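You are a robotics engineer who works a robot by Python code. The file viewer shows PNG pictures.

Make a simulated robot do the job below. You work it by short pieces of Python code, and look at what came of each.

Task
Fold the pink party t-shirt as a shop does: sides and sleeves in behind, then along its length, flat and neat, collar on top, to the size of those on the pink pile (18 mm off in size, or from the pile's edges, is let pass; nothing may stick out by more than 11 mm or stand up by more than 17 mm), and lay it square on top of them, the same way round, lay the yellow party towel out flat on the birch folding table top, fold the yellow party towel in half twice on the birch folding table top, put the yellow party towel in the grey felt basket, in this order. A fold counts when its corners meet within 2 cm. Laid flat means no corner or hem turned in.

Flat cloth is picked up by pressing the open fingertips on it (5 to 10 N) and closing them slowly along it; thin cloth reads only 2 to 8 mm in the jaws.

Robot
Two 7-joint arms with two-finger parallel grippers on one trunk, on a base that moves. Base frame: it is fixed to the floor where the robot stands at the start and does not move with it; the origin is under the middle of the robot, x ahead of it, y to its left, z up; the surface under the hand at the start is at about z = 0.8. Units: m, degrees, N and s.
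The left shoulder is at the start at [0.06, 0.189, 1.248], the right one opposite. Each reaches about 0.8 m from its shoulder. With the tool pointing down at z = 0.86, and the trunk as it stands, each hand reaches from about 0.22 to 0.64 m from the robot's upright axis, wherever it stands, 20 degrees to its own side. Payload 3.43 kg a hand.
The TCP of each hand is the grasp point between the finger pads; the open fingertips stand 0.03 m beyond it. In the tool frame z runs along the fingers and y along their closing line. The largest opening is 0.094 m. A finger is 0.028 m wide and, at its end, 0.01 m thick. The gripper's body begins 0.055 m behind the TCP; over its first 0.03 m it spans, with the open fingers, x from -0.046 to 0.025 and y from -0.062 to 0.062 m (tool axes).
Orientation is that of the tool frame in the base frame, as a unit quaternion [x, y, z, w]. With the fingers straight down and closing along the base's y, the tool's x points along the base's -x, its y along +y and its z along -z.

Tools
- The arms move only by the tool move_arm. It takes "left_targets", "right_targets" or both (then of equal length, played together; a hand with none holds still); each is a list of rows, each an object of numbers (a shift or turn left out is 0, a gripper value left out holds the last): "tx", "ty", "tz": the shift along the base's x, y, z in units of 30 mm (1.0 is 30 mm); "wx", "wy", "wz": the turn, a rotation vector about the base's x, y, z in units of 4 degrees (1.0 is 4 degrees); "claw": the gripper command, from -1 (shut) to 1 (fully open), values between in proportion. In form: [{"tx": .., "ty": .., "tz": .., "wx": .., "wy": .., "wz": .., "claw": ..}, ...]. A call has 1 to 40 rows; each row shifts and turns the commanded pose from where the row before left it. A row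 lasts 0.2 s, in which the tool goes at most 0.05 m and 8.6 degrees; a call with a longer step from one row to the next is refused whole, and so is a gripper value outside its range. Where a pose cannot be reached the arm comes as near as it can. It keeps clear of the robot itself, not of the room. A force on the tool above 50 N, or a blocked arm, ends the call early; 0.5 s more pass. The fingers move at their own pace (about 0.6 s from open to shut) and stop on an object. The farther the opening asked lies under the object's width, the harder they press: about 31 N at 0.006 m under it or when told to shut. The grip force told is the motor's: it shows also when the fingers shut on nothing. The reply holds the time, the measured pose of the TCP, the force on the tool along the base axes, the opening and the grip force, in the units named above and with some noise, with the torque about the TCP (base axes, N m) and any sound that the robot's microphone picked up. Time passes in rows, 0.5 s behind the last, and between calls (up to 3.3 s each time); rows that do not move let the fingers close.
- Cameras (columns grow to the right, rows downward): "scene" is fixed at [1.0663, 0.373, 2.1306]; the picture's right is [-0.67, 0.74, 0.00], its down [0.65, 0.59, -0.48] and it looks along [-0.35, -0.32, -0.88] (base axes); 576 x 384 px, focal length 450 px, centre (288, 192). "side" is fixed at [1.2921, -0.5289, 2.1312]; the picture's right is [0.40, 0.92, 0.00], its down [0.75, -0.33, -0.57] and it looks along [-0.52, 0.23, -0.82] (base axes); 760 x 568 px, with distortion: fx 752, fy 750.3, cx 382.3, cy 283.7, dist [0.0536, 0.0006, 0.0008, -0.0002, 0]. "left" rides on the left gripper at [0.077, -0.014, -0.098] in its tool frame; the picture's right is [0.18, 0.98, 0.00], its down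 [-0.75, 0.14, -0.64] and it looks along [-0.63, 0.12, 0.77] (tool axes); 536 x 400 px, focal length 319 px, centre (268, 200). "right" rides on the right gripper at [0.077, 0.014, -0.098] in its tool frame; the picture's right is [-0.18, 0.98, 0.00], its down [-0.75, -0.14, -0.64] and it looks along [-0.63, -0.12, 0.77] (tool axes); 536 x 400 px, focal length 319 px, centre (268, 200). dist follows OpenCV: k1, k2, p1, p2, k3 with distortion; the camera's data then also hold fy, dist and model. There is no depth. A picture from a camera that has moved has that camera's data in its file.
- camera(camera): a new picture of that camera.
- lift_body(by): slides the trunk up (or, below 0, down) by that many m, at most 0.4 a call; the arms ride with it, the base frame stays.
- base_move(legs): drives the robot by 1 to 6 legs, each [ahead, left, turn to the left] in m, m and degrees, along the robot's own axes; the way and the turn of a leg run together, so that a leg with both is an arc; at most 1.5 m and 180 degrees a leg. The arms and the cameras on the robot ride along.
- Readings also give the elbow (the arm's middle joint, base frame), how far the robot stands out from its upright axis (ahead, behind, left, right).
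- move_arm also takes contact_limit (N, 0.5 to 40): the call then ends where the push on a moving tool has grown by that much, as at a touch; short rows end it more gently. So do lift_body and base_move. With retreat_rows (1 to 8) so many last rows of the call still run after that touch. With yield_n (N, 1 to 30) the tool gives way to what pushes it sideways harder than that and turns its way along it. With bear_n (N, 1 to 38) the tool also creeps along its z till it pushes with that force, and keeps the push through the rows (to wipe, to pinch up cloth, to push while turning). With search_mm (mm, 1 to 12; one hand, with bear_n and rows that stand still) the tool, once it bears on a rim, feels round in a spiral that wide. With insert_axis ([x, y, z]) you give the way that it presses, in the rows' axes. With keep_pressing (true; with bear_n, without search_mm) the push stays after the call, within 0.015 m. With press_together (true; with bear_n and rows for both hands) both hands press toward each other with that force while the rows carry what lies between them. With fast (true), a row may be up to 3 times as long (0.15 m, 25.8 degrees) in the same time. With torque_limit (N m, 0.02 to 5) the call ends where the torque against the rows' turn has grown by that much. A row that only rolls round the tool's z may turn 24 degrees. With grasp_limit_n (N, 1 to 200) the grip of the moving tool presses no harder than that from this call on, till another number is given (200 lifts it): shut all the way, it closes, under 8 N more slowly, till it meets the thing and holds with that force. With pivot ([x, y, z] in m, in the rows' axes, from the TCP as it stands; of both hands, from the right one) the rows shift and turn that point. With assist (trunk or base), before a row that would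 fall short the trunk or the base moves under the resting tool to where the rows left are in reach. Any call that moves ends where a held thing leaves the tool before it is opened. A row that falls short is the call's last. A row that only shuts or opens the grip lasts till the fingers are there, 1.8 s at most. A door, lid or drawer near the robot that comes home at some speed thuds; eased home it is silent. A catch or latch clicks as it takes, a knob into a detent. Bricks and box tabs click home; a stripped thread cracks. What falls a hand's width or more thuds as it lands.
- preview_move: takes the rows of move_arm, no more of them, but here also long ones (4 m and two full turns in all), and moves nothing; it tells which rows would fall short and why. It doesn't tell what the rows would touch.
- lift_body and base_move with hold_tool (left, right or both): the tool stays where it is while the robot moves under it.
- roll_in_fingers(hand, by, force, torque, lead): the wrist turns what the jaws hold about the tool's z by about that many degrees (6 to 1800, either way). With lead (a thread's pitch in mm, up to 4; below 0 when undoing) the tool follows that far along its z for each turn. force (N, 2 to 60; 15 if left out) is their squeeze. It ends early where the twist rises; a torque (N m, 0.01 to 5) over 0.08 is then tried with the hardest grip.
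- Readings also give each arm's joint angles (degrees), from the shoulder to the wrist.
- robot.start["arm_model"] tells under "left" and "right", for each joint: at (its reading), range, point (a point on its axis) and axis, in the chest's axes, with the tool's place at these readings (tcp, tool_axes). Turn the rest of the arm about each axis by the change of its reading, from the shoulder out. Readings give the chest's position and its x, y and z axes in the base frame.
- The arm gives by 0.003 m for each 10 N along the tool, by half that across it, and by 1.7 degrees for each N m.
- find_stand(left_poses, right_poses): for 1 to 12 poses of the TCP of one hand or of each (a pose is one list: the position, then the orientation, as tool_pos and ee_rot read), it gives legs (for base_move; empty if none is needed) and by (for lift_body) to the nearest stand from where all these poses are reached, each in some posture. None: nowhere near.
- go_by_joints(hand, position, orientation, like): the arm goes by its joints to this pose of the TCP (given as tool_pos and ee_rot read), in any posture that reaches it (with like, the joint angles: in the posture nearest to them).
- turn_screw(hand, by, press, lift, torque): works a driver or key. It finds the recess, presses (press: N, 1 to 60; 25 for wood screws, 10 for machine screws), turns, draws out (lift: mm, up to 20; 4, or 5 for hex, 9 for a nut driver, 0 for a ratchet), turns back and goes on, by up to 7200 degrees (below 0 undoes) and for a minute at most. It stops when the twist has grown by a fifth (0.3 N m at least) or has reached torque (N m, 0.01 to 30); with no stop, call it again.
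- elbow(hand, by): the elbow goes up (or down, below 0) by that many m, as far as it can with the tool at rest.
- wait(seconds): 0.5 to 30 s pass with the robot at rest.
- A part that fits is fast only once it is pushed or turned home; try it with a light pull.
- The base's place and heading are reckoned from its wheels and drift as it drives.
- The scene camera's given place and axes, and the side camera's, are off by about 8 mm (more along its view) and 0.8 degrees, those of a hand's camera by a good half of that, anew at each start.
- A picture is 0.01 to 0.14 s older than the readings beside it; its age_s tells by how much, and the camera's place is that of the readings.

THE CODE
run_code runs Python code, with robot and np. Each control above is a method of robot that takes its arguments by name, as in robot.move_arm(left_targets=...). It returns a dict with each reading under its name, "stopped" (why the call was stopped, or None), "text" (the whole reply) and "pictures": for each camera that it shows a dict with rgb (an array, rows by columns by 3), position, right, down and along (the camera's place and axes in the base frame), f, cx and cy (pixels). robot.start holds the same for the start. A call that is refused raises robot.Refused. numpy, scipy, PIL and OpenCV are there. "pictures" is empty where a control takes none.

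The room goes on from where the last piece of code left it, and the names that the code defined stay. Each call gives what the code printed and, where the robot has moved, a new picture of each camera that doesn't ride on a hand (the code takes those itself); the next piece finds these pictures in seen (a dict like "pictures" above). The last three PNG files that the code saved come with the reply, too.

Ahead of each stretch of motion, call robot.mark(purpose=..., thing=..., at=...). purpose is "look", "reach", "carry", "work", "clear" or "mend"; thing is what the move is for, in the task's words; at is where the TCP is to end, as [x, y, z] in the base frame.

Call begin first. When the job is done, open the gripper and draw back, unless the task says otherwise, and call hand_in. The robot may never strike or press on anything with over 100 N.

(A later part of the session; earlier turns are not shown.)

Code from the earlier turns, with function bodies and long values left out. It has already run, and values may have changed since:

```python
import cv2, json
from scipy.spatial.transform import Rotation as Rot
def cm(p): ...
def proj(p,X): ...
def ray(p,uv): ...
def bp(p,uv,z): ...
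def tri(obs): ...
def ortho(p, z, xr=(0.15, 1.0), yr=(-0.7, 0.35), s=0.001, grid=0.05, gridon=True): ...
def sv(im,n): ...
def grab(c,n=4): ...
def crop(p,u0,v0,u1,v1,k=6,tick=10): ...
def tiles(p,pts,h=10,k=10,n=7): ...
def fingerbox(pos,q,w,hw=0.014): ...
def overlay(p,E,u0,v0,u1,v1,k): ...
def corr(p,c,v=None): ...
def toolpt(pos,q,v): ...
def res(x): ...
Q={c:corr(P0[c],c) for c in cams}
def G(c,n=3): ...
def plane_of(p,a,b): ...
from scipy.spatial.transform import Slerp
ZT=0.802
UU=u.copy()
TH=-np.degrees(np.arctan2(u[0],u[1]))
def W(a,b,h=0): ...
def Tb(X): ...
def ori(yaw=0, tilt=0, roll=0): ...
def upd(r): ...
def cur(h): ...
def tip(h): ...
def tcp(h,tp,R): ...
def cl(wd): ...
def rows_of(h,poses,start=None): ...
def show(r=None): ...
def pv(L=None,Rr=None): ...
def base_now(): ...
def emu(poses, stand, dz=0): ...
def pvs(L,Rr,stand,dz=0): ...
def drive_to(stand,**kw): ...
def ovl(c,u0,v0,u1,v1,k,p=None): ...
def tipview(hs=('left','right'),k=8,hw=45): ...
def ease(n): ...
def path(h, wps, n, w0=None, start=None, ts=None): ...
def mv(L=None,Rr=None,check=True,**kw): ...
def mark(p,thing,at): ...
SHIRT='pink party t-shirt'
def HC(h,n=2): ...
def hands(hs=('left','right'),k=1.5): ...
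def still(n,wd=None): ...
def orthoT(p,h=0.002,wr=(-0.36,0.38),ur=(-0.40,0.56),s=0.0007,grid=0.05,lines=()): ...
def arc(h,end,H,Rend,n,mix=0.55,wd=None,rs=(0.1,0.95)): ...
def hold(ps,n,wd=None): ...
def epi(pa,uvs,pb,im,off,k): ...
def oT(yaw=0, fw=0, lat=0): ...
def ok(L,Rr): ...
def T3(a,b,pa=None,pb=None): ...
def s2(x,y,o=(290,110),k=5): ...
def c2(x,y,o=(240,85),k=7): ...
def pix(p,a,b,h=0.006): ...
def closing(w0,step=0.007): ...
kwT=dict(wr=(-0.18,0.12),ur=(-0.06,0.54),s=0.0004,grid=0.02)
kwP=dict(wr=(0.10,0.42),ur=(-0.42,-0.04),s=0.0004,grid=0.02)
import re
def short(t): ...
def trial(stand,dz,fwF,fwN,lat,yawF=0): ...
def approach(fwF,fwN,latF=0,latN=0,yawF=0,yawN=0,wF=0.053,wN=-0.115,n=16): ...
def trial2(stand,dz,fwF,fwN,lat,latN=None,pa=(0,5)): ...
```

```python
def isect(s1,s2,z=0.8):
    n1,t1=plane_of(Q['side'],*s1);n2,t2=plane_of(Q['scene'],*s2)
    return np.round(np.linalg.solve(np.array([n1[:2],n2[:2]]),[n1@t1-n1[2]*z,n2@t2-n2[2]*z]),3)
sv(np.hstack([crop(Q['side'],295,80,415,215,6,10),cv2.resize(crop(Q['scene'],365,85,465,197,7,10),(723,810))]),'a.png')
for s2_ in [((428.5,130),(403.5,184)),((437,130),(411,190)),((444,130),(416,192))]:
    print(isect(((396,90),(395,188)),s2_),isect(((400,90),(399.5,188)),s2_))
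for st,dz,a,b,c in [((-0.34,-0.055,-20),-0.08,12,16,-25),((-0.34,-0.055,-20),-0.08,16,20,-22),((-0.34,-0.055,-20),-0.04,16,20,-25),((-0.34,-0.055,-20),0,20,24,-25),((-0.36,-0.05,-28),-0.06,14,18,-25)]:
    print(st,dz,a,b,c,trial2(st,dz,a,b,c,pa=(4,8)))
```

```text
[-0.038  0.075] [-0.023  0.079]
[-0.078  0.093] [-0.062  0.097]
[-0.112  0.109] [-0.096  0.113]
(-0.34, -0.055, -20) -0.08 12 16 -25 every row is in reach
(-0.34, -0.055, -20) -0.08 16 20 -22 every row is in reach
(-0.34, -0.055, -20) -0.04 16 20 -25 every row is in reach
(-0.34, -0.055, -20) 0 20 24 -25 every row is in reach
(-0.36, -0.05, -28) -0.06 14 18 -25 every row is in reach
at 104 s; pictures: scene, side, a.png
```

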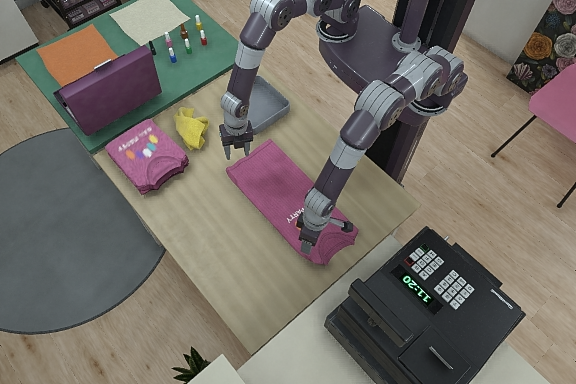

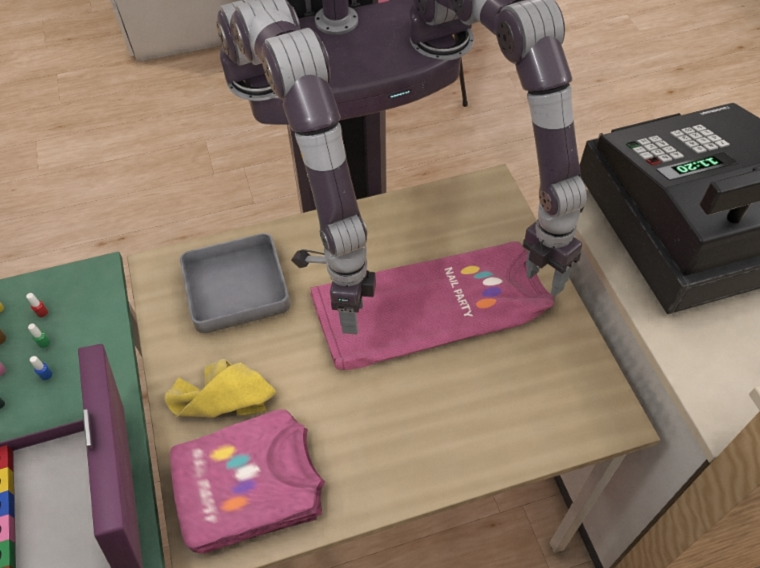

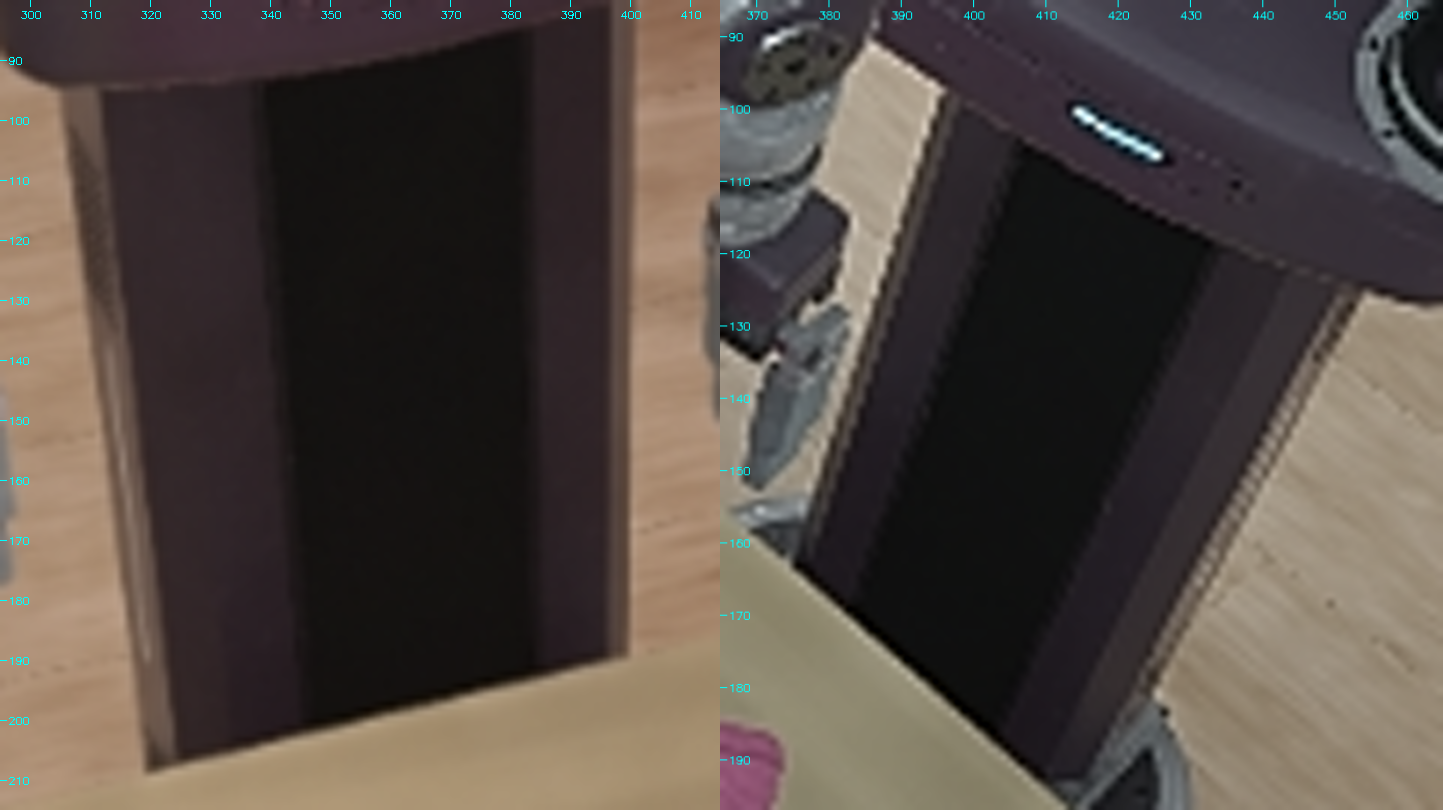

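```python
gF=(0.053,0.225); gN=(-0.116,0.229)
mark('reach',SHIRT,W(*gF))
L=path('left',[(W(gF[0],0.26,0.075),oT(-9,4),0.05),(W(*gF,0.035),oT(-1,4),0.05),(W(*gF,0.010),oT(-1,4),0.05)],17,ts=[0.7,0.88,1])
Rr=path('right',[(W(gN[0],0.197,0.075),oT(7,8),0.05),(W(*gN,0.035),oT(-1,8),0.05),(W(*gN,0.006),oT(-1,8),0.05)],17,ts=[0.7,0.88,1])
r=mv(L,Rr)
sv(hands(),'a.png'); sv(tipview(),'b.png')
```

```text
left tip [0.0524 0.2247 0.0109] F [0.3, 0.1, 0.4] w 0.0503 gf 0.0 J [-17.1, 78.3, 8.3, 61.2, -3.1, 28.3, 18.6]
right tip [-0.116   0.2292  0.0057] F [0.2, -0.6, -0.2] w 0.0497 gf 0.0 J [-40.3, 46.3, 56.5, 61.6, -28.2, 10.6, 68.7]
t 107.4 base [0.0743, -0.0971, -6.4] chest [0.0757, -0.0959, 1.2522]
at 107 s; pictures: scene, side, a.png, b.png
```

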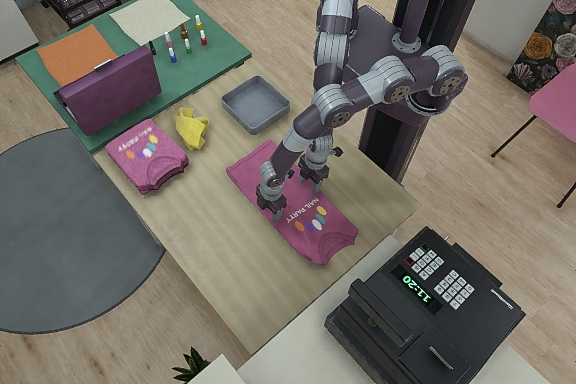

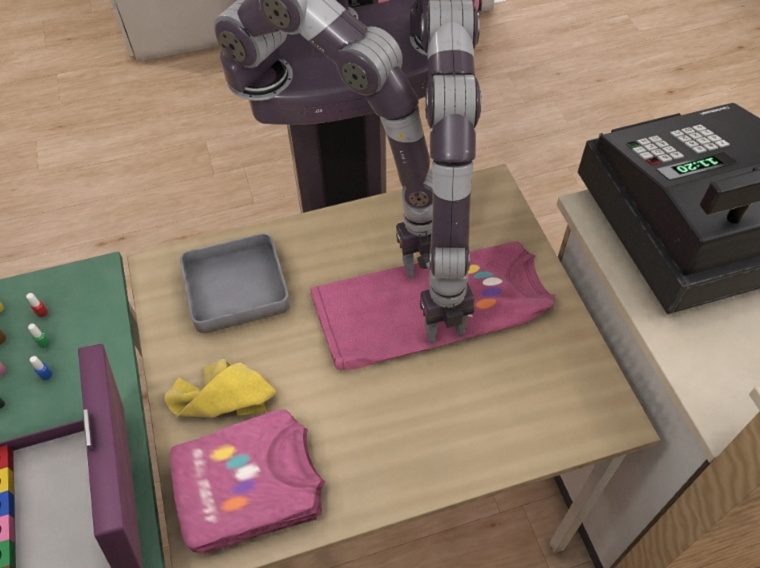

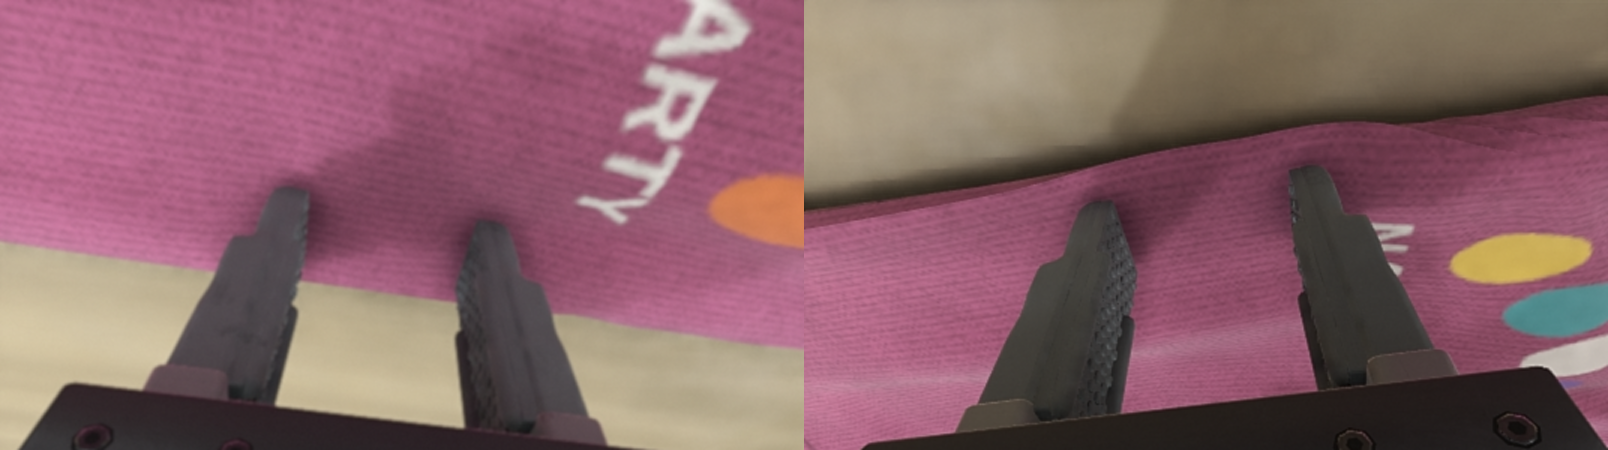

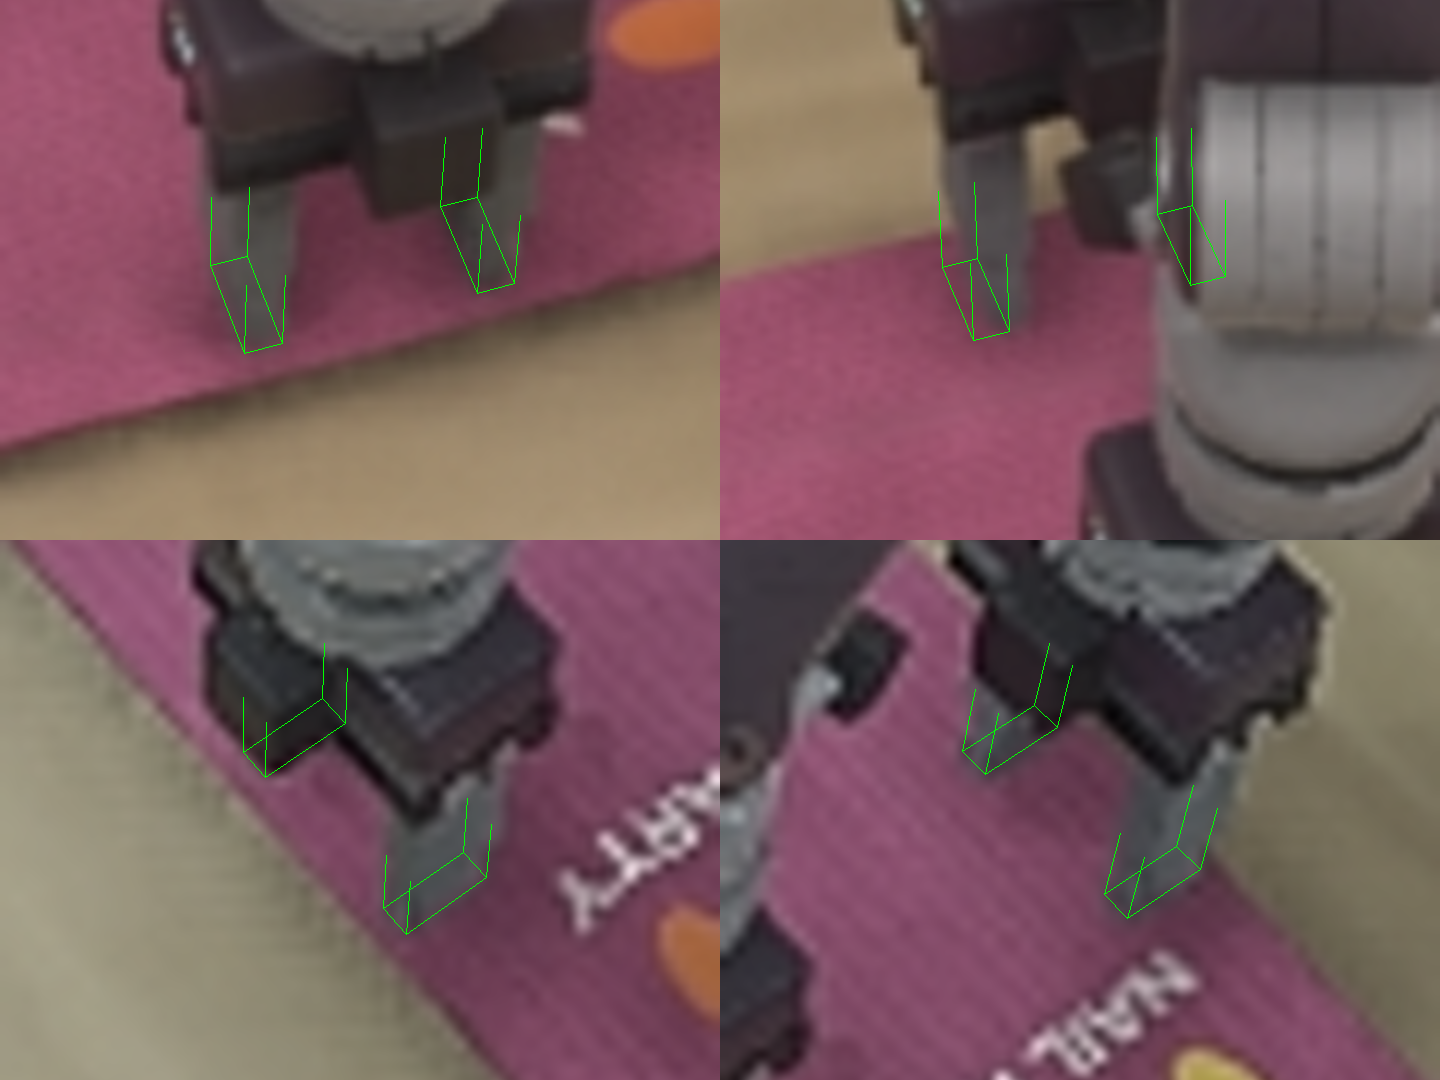

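```python
rows=still(6)+closing(0.05)+still(1)
rowsR=[dict(a) for a in rows]; d=-0.003*UU/0.03; rowsR[0].update(tx=float(d[0]),ty=float(d[1]))
r=upd(robot.move_arm(left_targets=rows,right_targets=rowsR,bear_n=8)); show(r)
PS=G('side',3); PC=G('scene',3)
sv(hands(),'a.png'); sv(np.vstack([orthoT(PS,0.008,**kwT),orthoT(PC,0.008,**kwT)]),'b.png')
```

```text
left tip [0.0534 0.2241 0.0066] F [-0.2, 0.6, 8.6] w 0.0067 gf 9.6 J [-16.9, 79.8, 7.9, 59.5, -2.4, 29.1, 17.5]
right tip [-0.115   0.2263  0.0009] F [-0.2, 0.1, 7.9] w 0.0066 gf 9.6 J [-39.6, 47.6, 56.1, 61.1, -28.0, 10.1, 67.9]
t 116.2 base [0.0743, -0.0971, -6.4] chest [0.0739, -0.0958, 1.252]
at 116 s; pictures: scene, side, a.png, b.png
```

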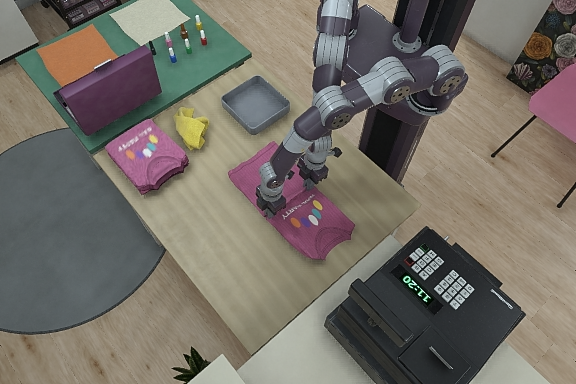

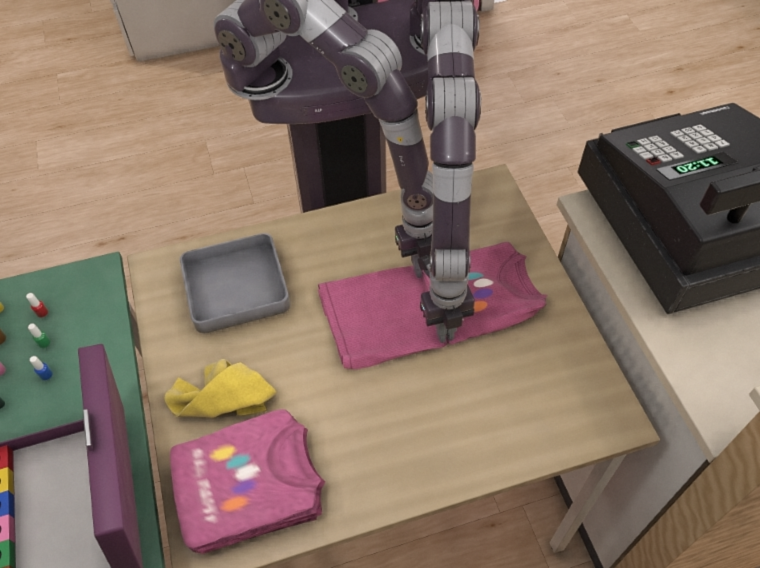

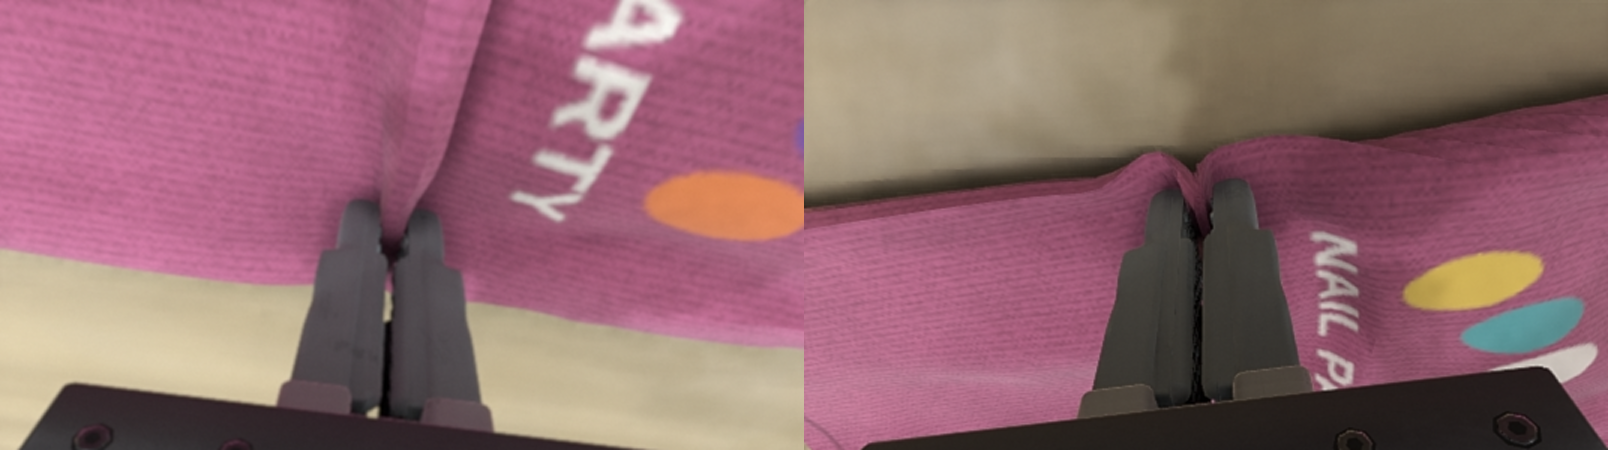

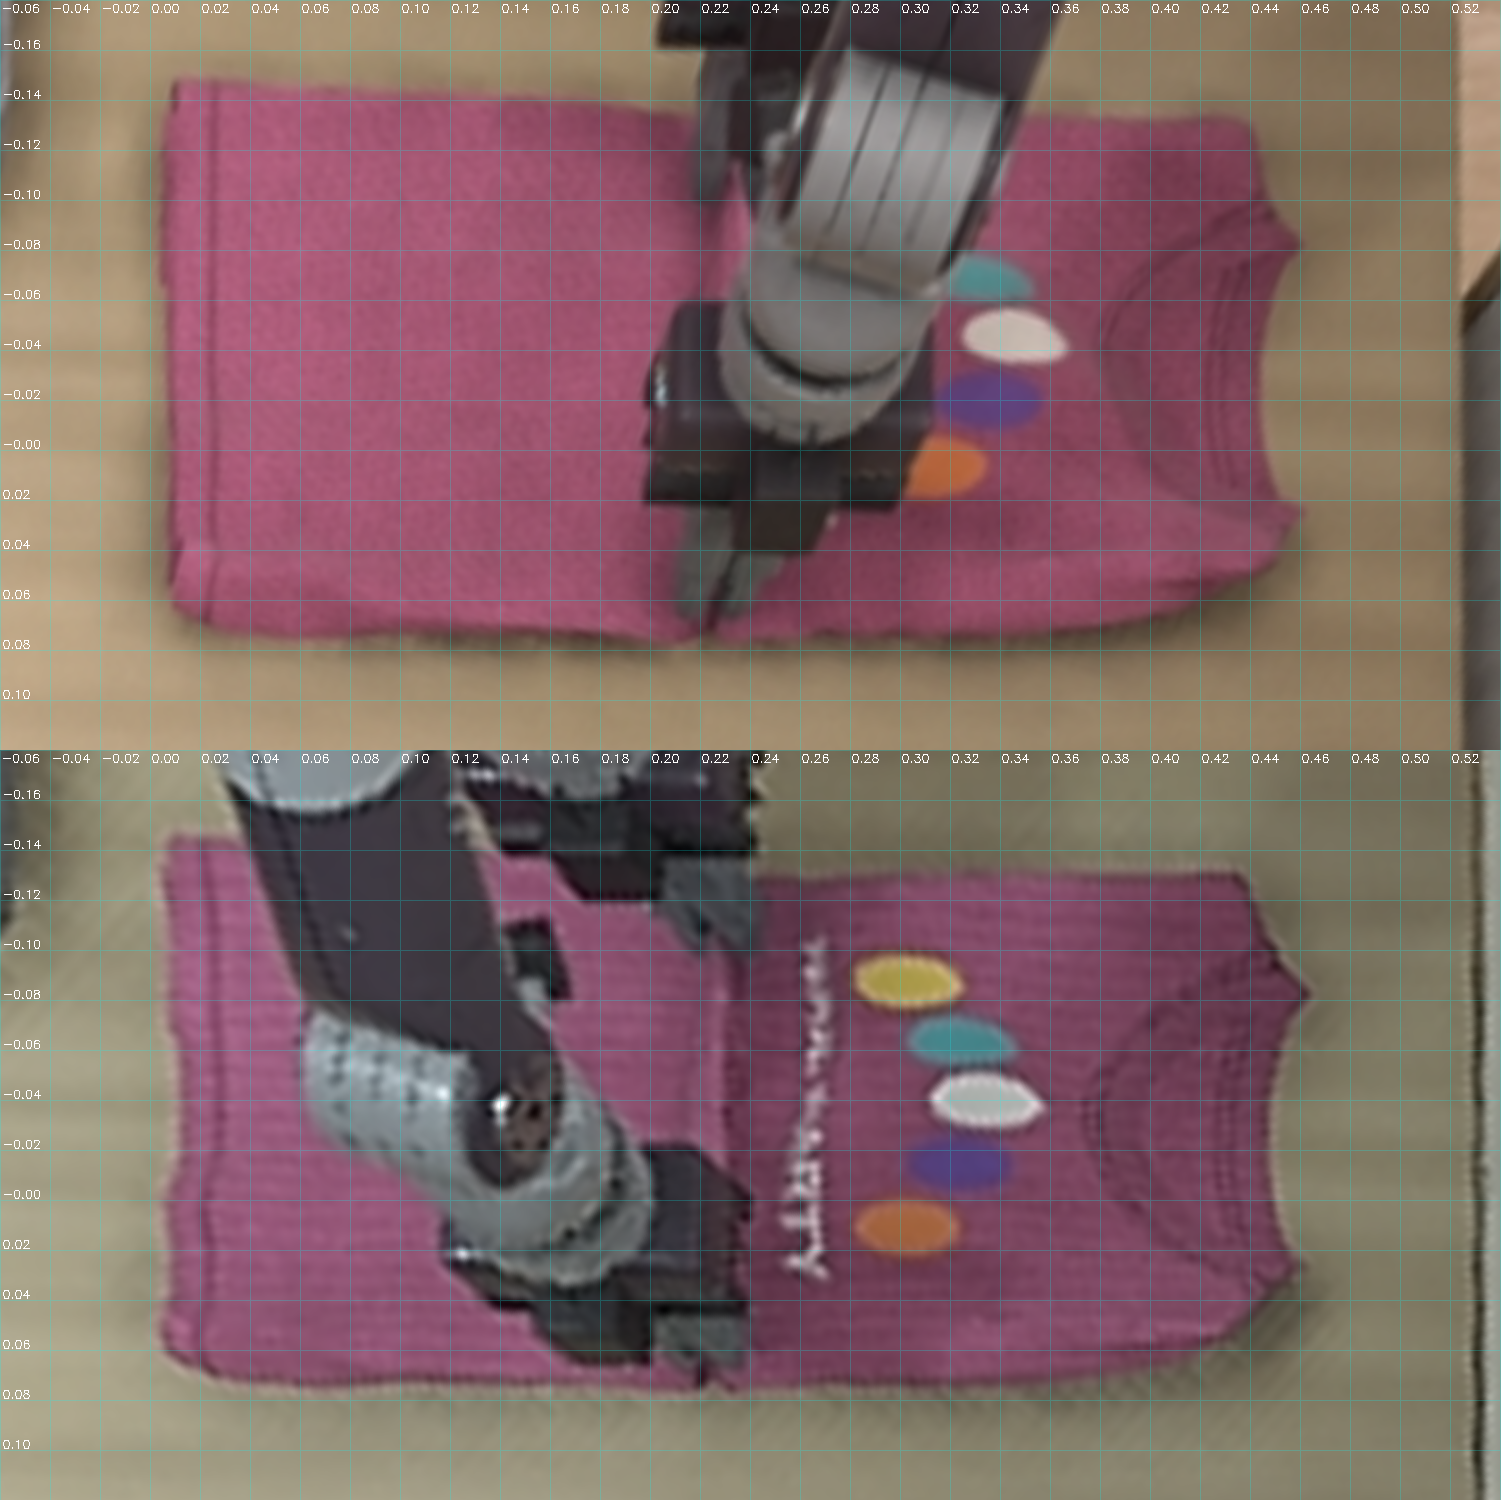

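```python
mark('carry',SHIRT,W(0.055,0.224,0.305))
L=path('left',[(W(0.054,0.224,0.12),oT(-1,7),0.0),(W(0.055,0.224,0.308),oT(-1,16),0.0)],18,w0=0.0)
Rr=path('right',[(W(-0.116,0.2265,0.115),oT(-1,11),0.0),(W(-0.115,0.2265,0.303),oT(-1,19),0.0)],18,w0=0.0)
r=mv(L,Rr)
PS=G('side',3); PC=G('scene',3)
sv(crop(PS,370,150,550,370,5,10),'a.png'); sv(crop(PC,230,110,370,250,8,10),'b.png'); sv(hands(),'c.png')
```

```text
left tip [0.0548 0.2247 0.3043] F [-0.5, 0.3, -0.1] w 0.0062 gf 8.1 J [-18.8, 33.0, 8.3, 89.0, -9.2, 34.8, 24.8]
right tip [-0.1148  0.2263  0.3001] F [0.8, -0.2, -0.1] w 0.0064 gf 8.5 J [-44.8, -4.9, 50.1, 91.4, -25.9, 32.1, 66.4]
t 120.4 base [0.0743, -0.0971, -6.4] chest [0.0749, -0.0962, 1.2521]
at 121 s; pictures: scene, side, a.png, b.png, c.png
```

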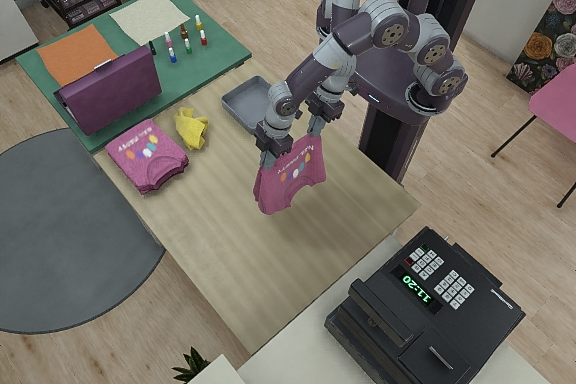

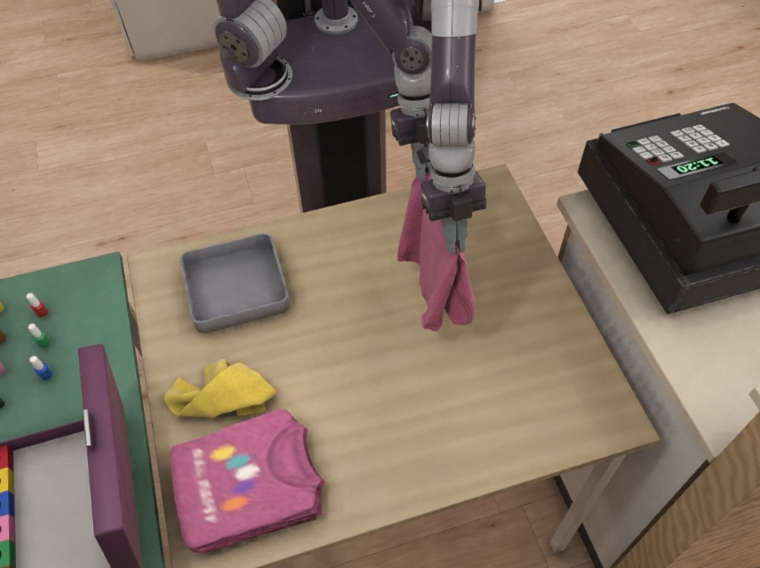

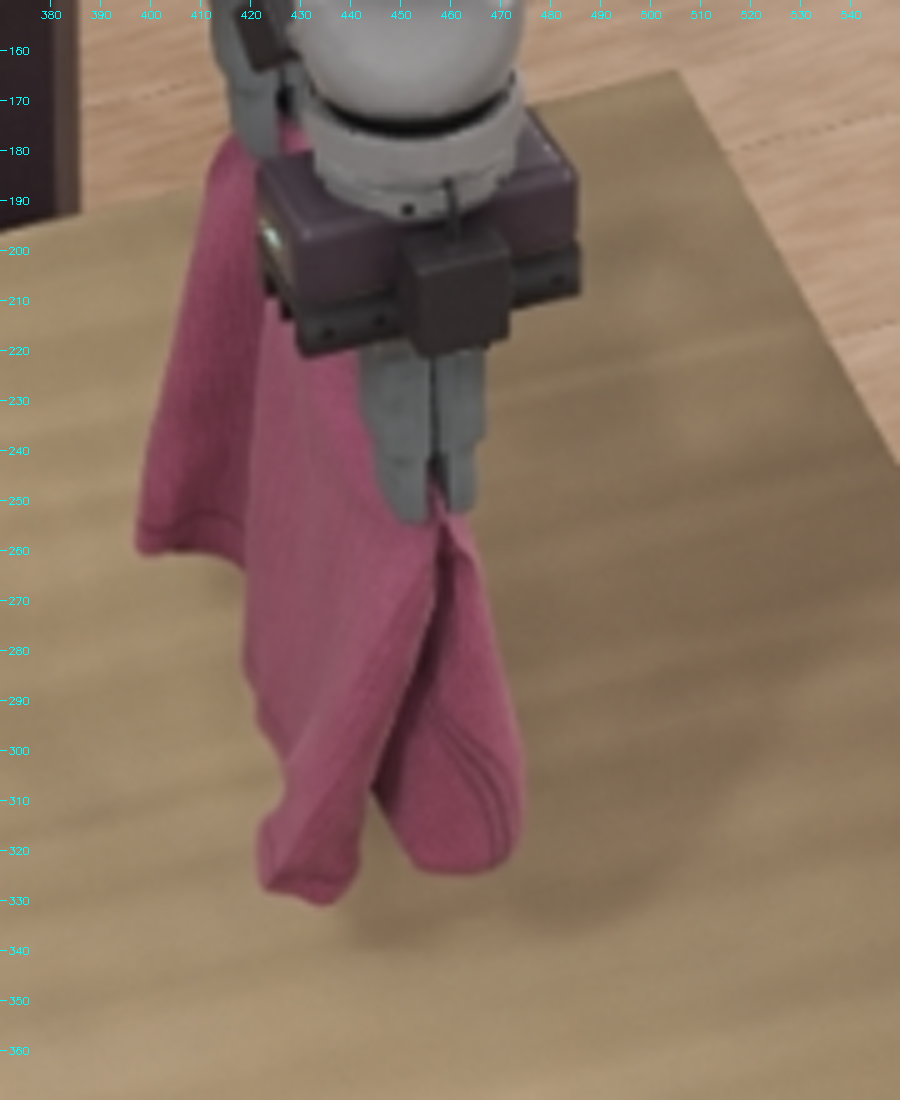

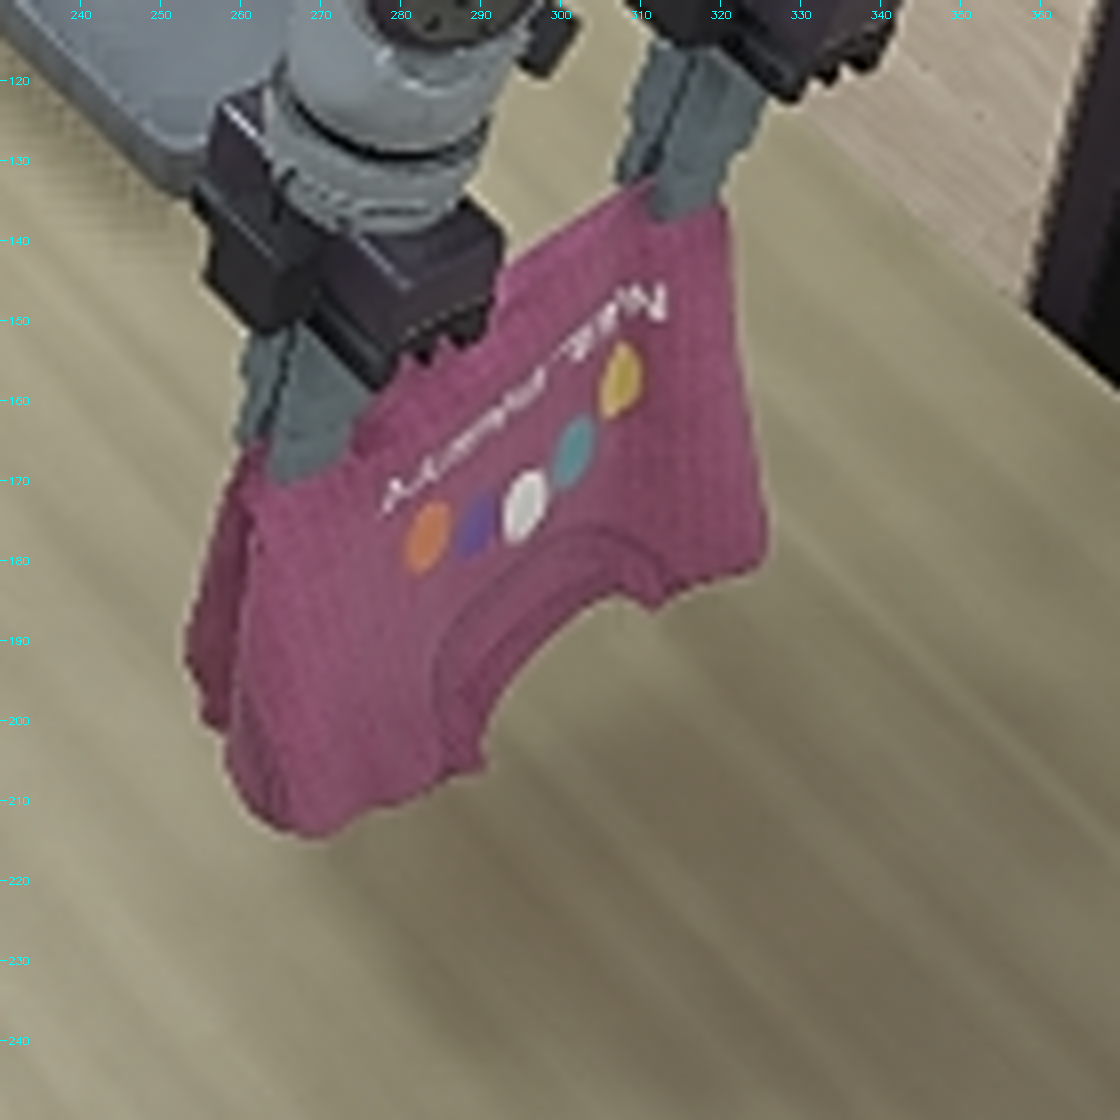

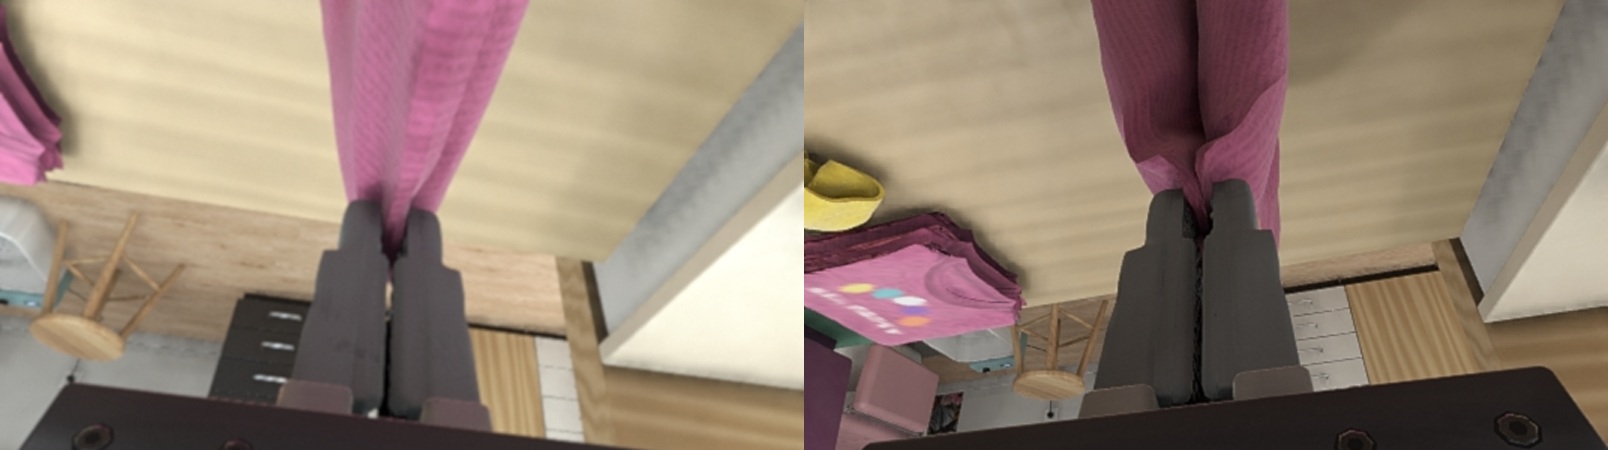

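```python
mark('carry',SHIRT,W(0.2,-0.007,0.305))
r=drive_to((-0.346,-0.053,0)); show(r); print(Tb(base_now()[0]))
if not r['stopped']:
    r=drive_to((-0.345,-0.055,-20),hold_tool='both'); show(r); print(Tb(base_now()[0]),base_now()[1]-TH)
sv(tipview(),'b.png')
```

```text
left tip [ 0.1985 -0.003   0.3061] F [-0.1, 0.4, 0.3] w 0.0062 gf 7.3 J [-18.8, 32.8, 8.3, 89.2, -9.2, 34.9, 24.9]
right tip [ 2.930e-02 -2.000e-04  3.008e-01] F [1.0, -0.6, -0.2] w 0.0064 gf 8.3 J [-44.9, -5.0, 50.1, 91.5, -25.9, 32.1, 66.5]
t 123.4 base [0.1974, -0.3342, -7.0] chest [0.1926, -0.3339, 1.2521]
[-0.34192743 -0.04432608 -0.802     ]
left tip [ 0.2004 -0.0046  0.3053] F [-0.1, 0.0, 0.1] w 0.0062 gf 7.3 J [3.9, 20.7, 13.7, 103.7, -10.0, 26.6, 23.2]
right tip [ 0.0312 -0.0016  0.3002] F [1.2, -0.8, -0.5] w 0.0064 gf 8.5 J [-59.0, 9.7, 43.1, 78.3, -20.5, 35.6, 55.8]
t 126.9 base [0.1877, -0.3441, -26.5] chest [0.188, -0.3447, 1.2521]
[-0.35043776 -0.05526565 -0.802     ] -19.96539869698957
at 127 s; pictures: scene, side, b.png
```

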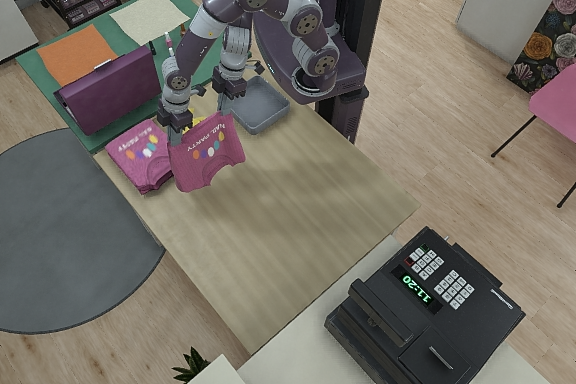

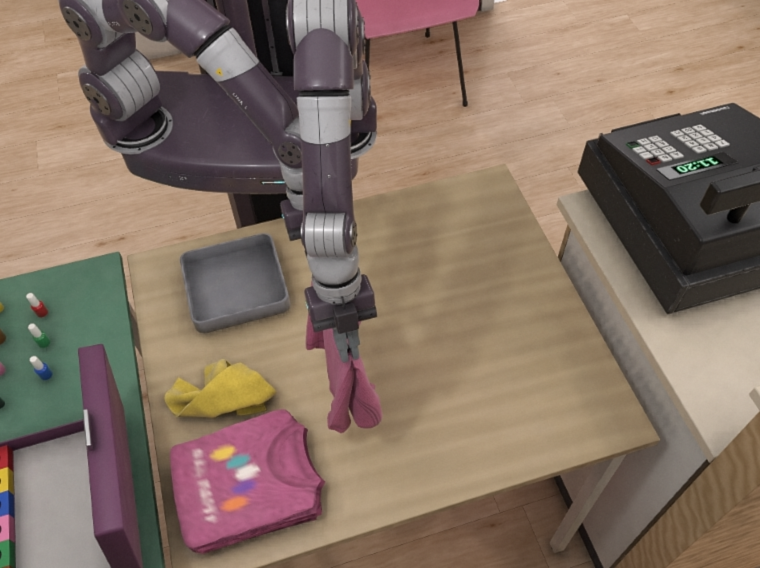

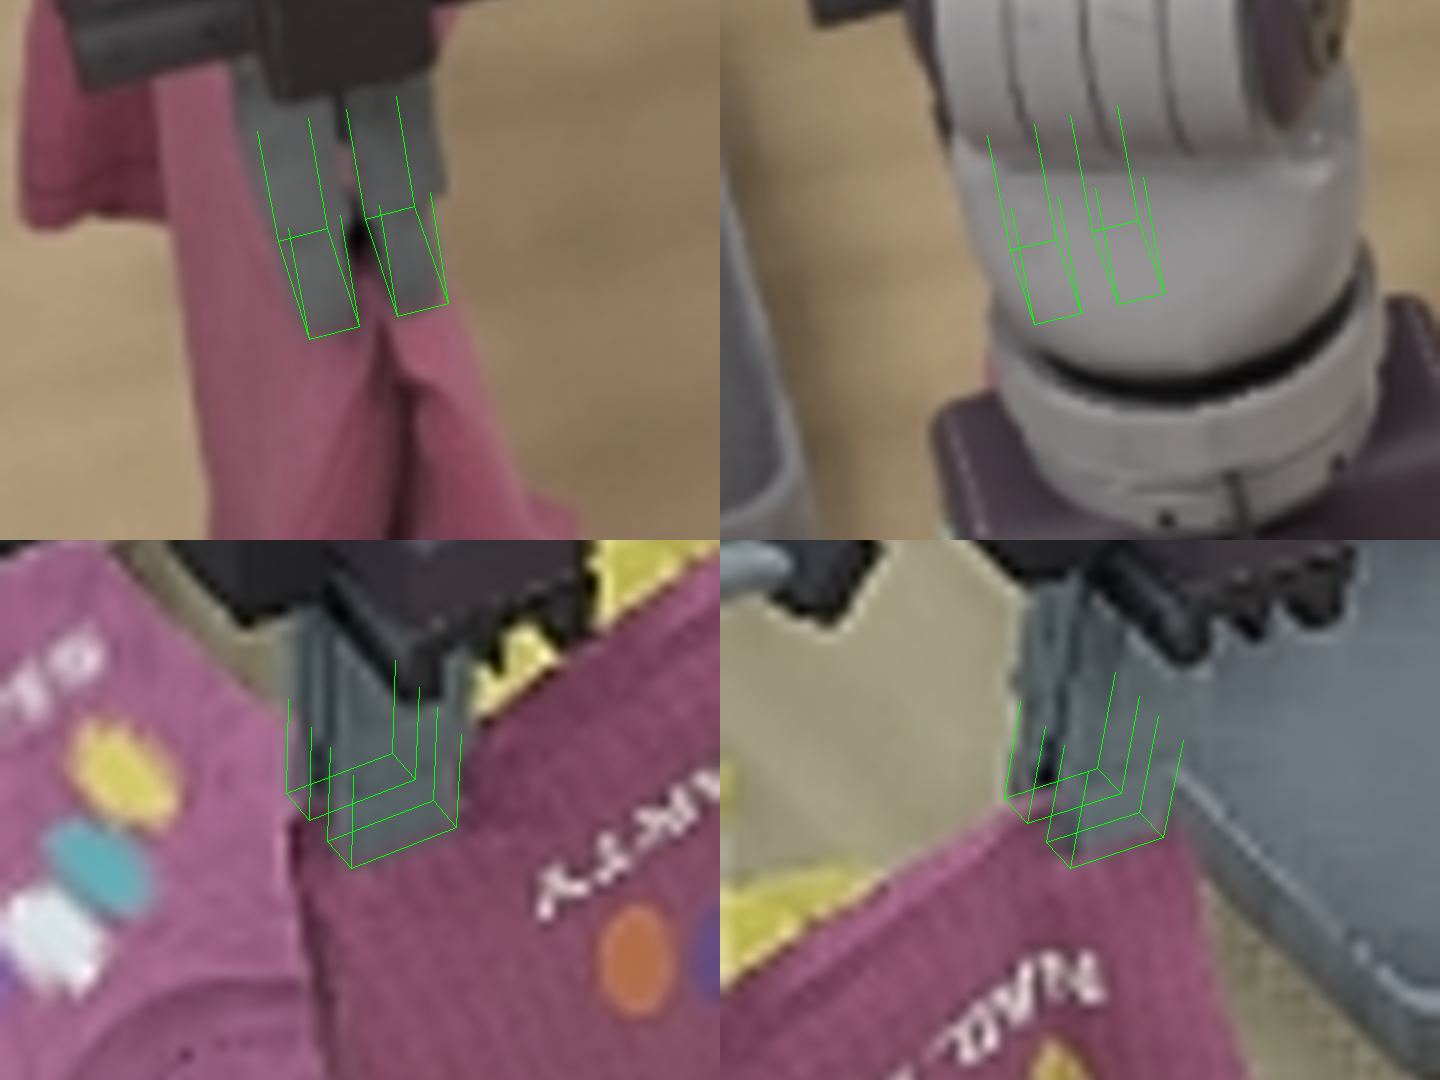

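```python
def layposes(fwF,fwN,lat,dw=0.0,du=0.0):
    wp=[(-0.035,0.288,0),(-0.078,0.262,0.1),(-0.13,0.234,0.28),(-0.2,0.184,0.55),(-0.27,0.122,0.82),(-0.323+du,0.077,1)]
    F=[];N=[]
    for uu,hh,s in wp:
        wc=0.241+0.035*(-0.323-uu)+dw*s
        F.append((W(wc+0.085,uu+0.004,hh+0.002),oT(2,fwF+3*(1-s),lat*s),None)); N.append((W(wc-0.084,uu-0.004,hh-0.002),oT(2,fwN+3*(1-s),lat*s),None))
    return F,N
for a,b,c in [(14,18,-25),(16,19,-25),(18,21,-25),(20,23,-25),(18,21,-20),(20,23,-20),(22,25,-20)]:
    F,N=layposes(a,b,c)
    L=path('left',F[:1],8)+path('left',F[1:],24,start=F[0]); Rr=path('right',N[:1],8)+path('right',N[1:],24,start=N[0])
    print(a,b,c,short(pv(L,Rr)['text']))
```

```text
14 18 -25 left hand would fall short: row 28, 29, 30, 31, 32 (row 28: the arm is stretched; short by 0.009 m and 1.0 degrees)
16 19 -25 left hand would fall short: row 29, 30, 31, 32 (row 29: the arm is stretched; short by 0.011 m and 1.0 degrees)
18 21 -25 left hand would fall short: row 30, 31, 32 (row 30: the arm is stretched; short by 0.01 m and 1.0 degrees)
20 23 -25 left hand would fall short: row 31, 32 (row 31: the arm is stretched; short by 0.008 m and 0.0 degrees)
18 21 -20 left hand would fall short: row 29, 30, 31, 32 (row 29: the arm is stretched; short by 0.013 m and 1.0 degrees)
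20 23 -20 left hand would fall short: row 29, 30, 31, 32 (row 29: the arm is stretched; short by 0.004 m and 0.0 degrees)
22 25 -20 left hand would fall short: row 30, 31, 32 (row 30: the arm is stretched; short by 0.005 m and 0.0 degrees)
at 127 s; pictures: scene, side
```

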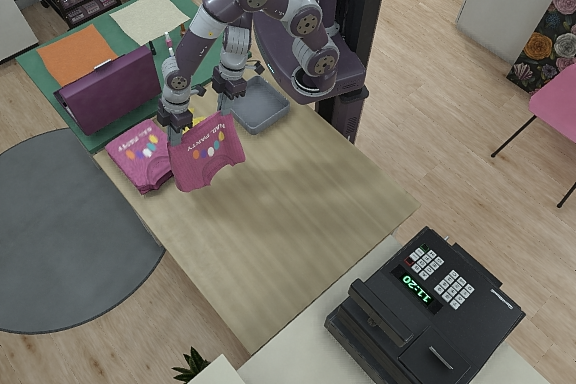

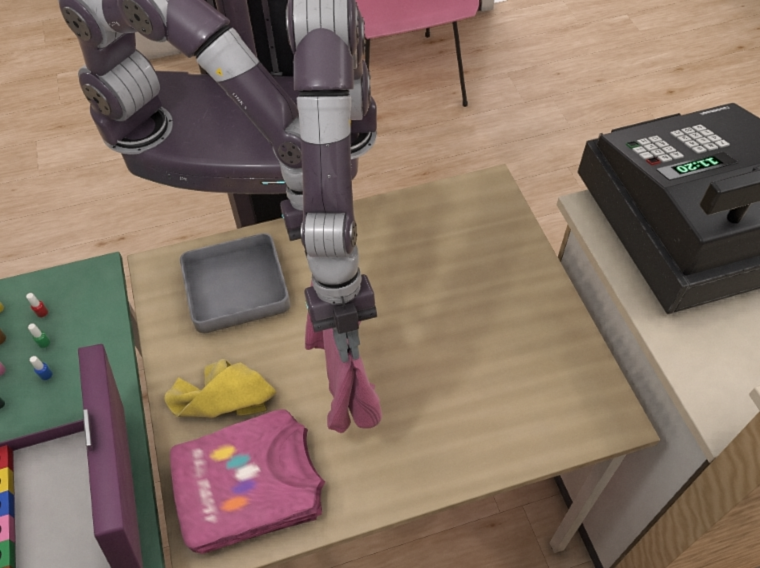

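```python
here=(Tb(base_now()[0])[0],Tb(base_now()[0])[1],base_now()[1]-TH)
for dz in (-0.06,-0.1,-0.14):
  for a,b,c in [(16,19,-25),(19,22,-25),(22,25,-22),(19,22,-30)]:
    F,N=layposes(a,b,c)
    F2=[(F[-1][0]+np.r_[-0.022*UU,0.005],oT(2,a+3,c),None)]; N2=[(N[-1][0]+np.r_[-0.022*UU,0.005],oT(2,b+3,c),None)]
    L=path('left',F[:1],8)+path('left',F[1:],24,start=F[0])+F2; Rr=path('right',N[:1],8)+path('right',N[1:],24,start=N[0])+N2
    print(dz,a,b,c,short(pv(emu(L,here,dz),emu(Rr,here,dz))['text']))
```

```text
-0.06 16 19 -25 left hand would fall short: row 31, 32, 33 (row 31: the arm is stretched; short by 0.005 m and 0.0 degrees)
-0.06 19 22 -25 every row is in reach
-0.06 22 25 -22 every row is in reach
-0.06 19 22 -30 every row is in reach
-0.1 16 19 -25 left hand would fall short: row 33 (row 33: the arm is stretched; short by 0.011 m and 1.0 degrees)
-0.1 19 22 -25 every row is in reach
-0.1 22 25 -22 every row is in reach
-0.1 19 22 -30 every row is in reach
-0.14 16 19 -25 left hand would fall short: row 7, 8, 9, 10, 11 (row 7: the arm would meet the other arm; short by 0.014 m and 0.0 degrees)
-0.14 19 22 -25 every row is in reach
-0.14 22 25 -22 every row is in reach
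-0.14 19 22 -30 every row is in reach
at 127 s; pictures: scene, side
```

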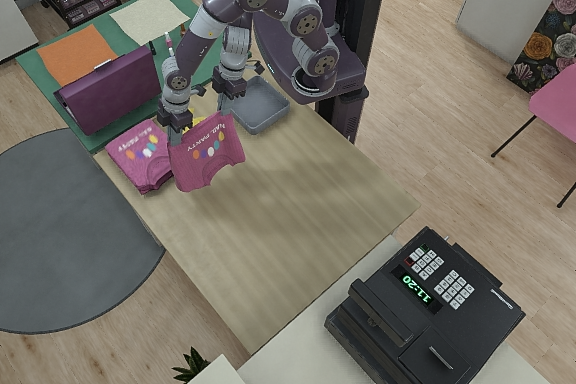

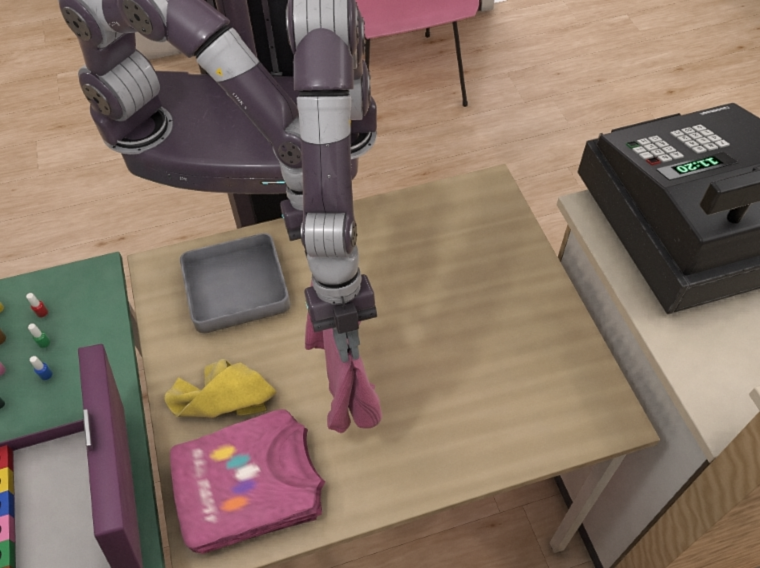

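```python
F,N=layposes(19,22,-25)
mark('carry',SHIRT,F[0][0])
r=mv(path('left',F[:1],10),path('right',N[:1],10))
r=upd(robot.lift_body(by=-0.08,hold_tool='both')); show(r)
PS=G('side',3); PC=G('scene',3)
sv(crop(PS,250,310,430,520,5,10),'a.png'); sv(crop(PC,100,100,240,240,8,10),'b.png')
```

```text
left tip [ 0.3159 -0.0324  0.2903] F [-0.5, 0.2, 0.1] w 0.0062 gf 7.2 J [3.9, 39.6, 9.0, 80.0, -11.3, 30.5, 26.8]
right tip [ 0.1469 -0.0395  0.286 ] F [1.3, -1.1, -0.5] w 0.0064 gf 8.6 J [-47.9, 24.1, 38.0, 65.8, -22.2, 31.5, 42.7]
t 130.6 base [0.1877, -0.344, -26.5] chest [0.1892, -0.345, 1.252]
left tip [ 0.3164 -0.0323  0.2903] F [-0.9, 0.1, 0.0] w 0.0062 gf 7.9 J [3.9, 34.7, 5.8, 76.4, -8.5, 42.1, 23.4]
right tip [ 0.1465 -0.0399  0.2861] F [1.4, -0.8, -0.7] w 0.0063 gf 8.2 J [-47.9, 18.9, 33.6, 64.3, -17.0, 42.0, 36.3]
t 132.3 base [0.1877, -0.344, -26.5] chest [0.1888, -0.3448, 1.1735]
at 132 s; pictures: scene, side, a.png, b.png
```

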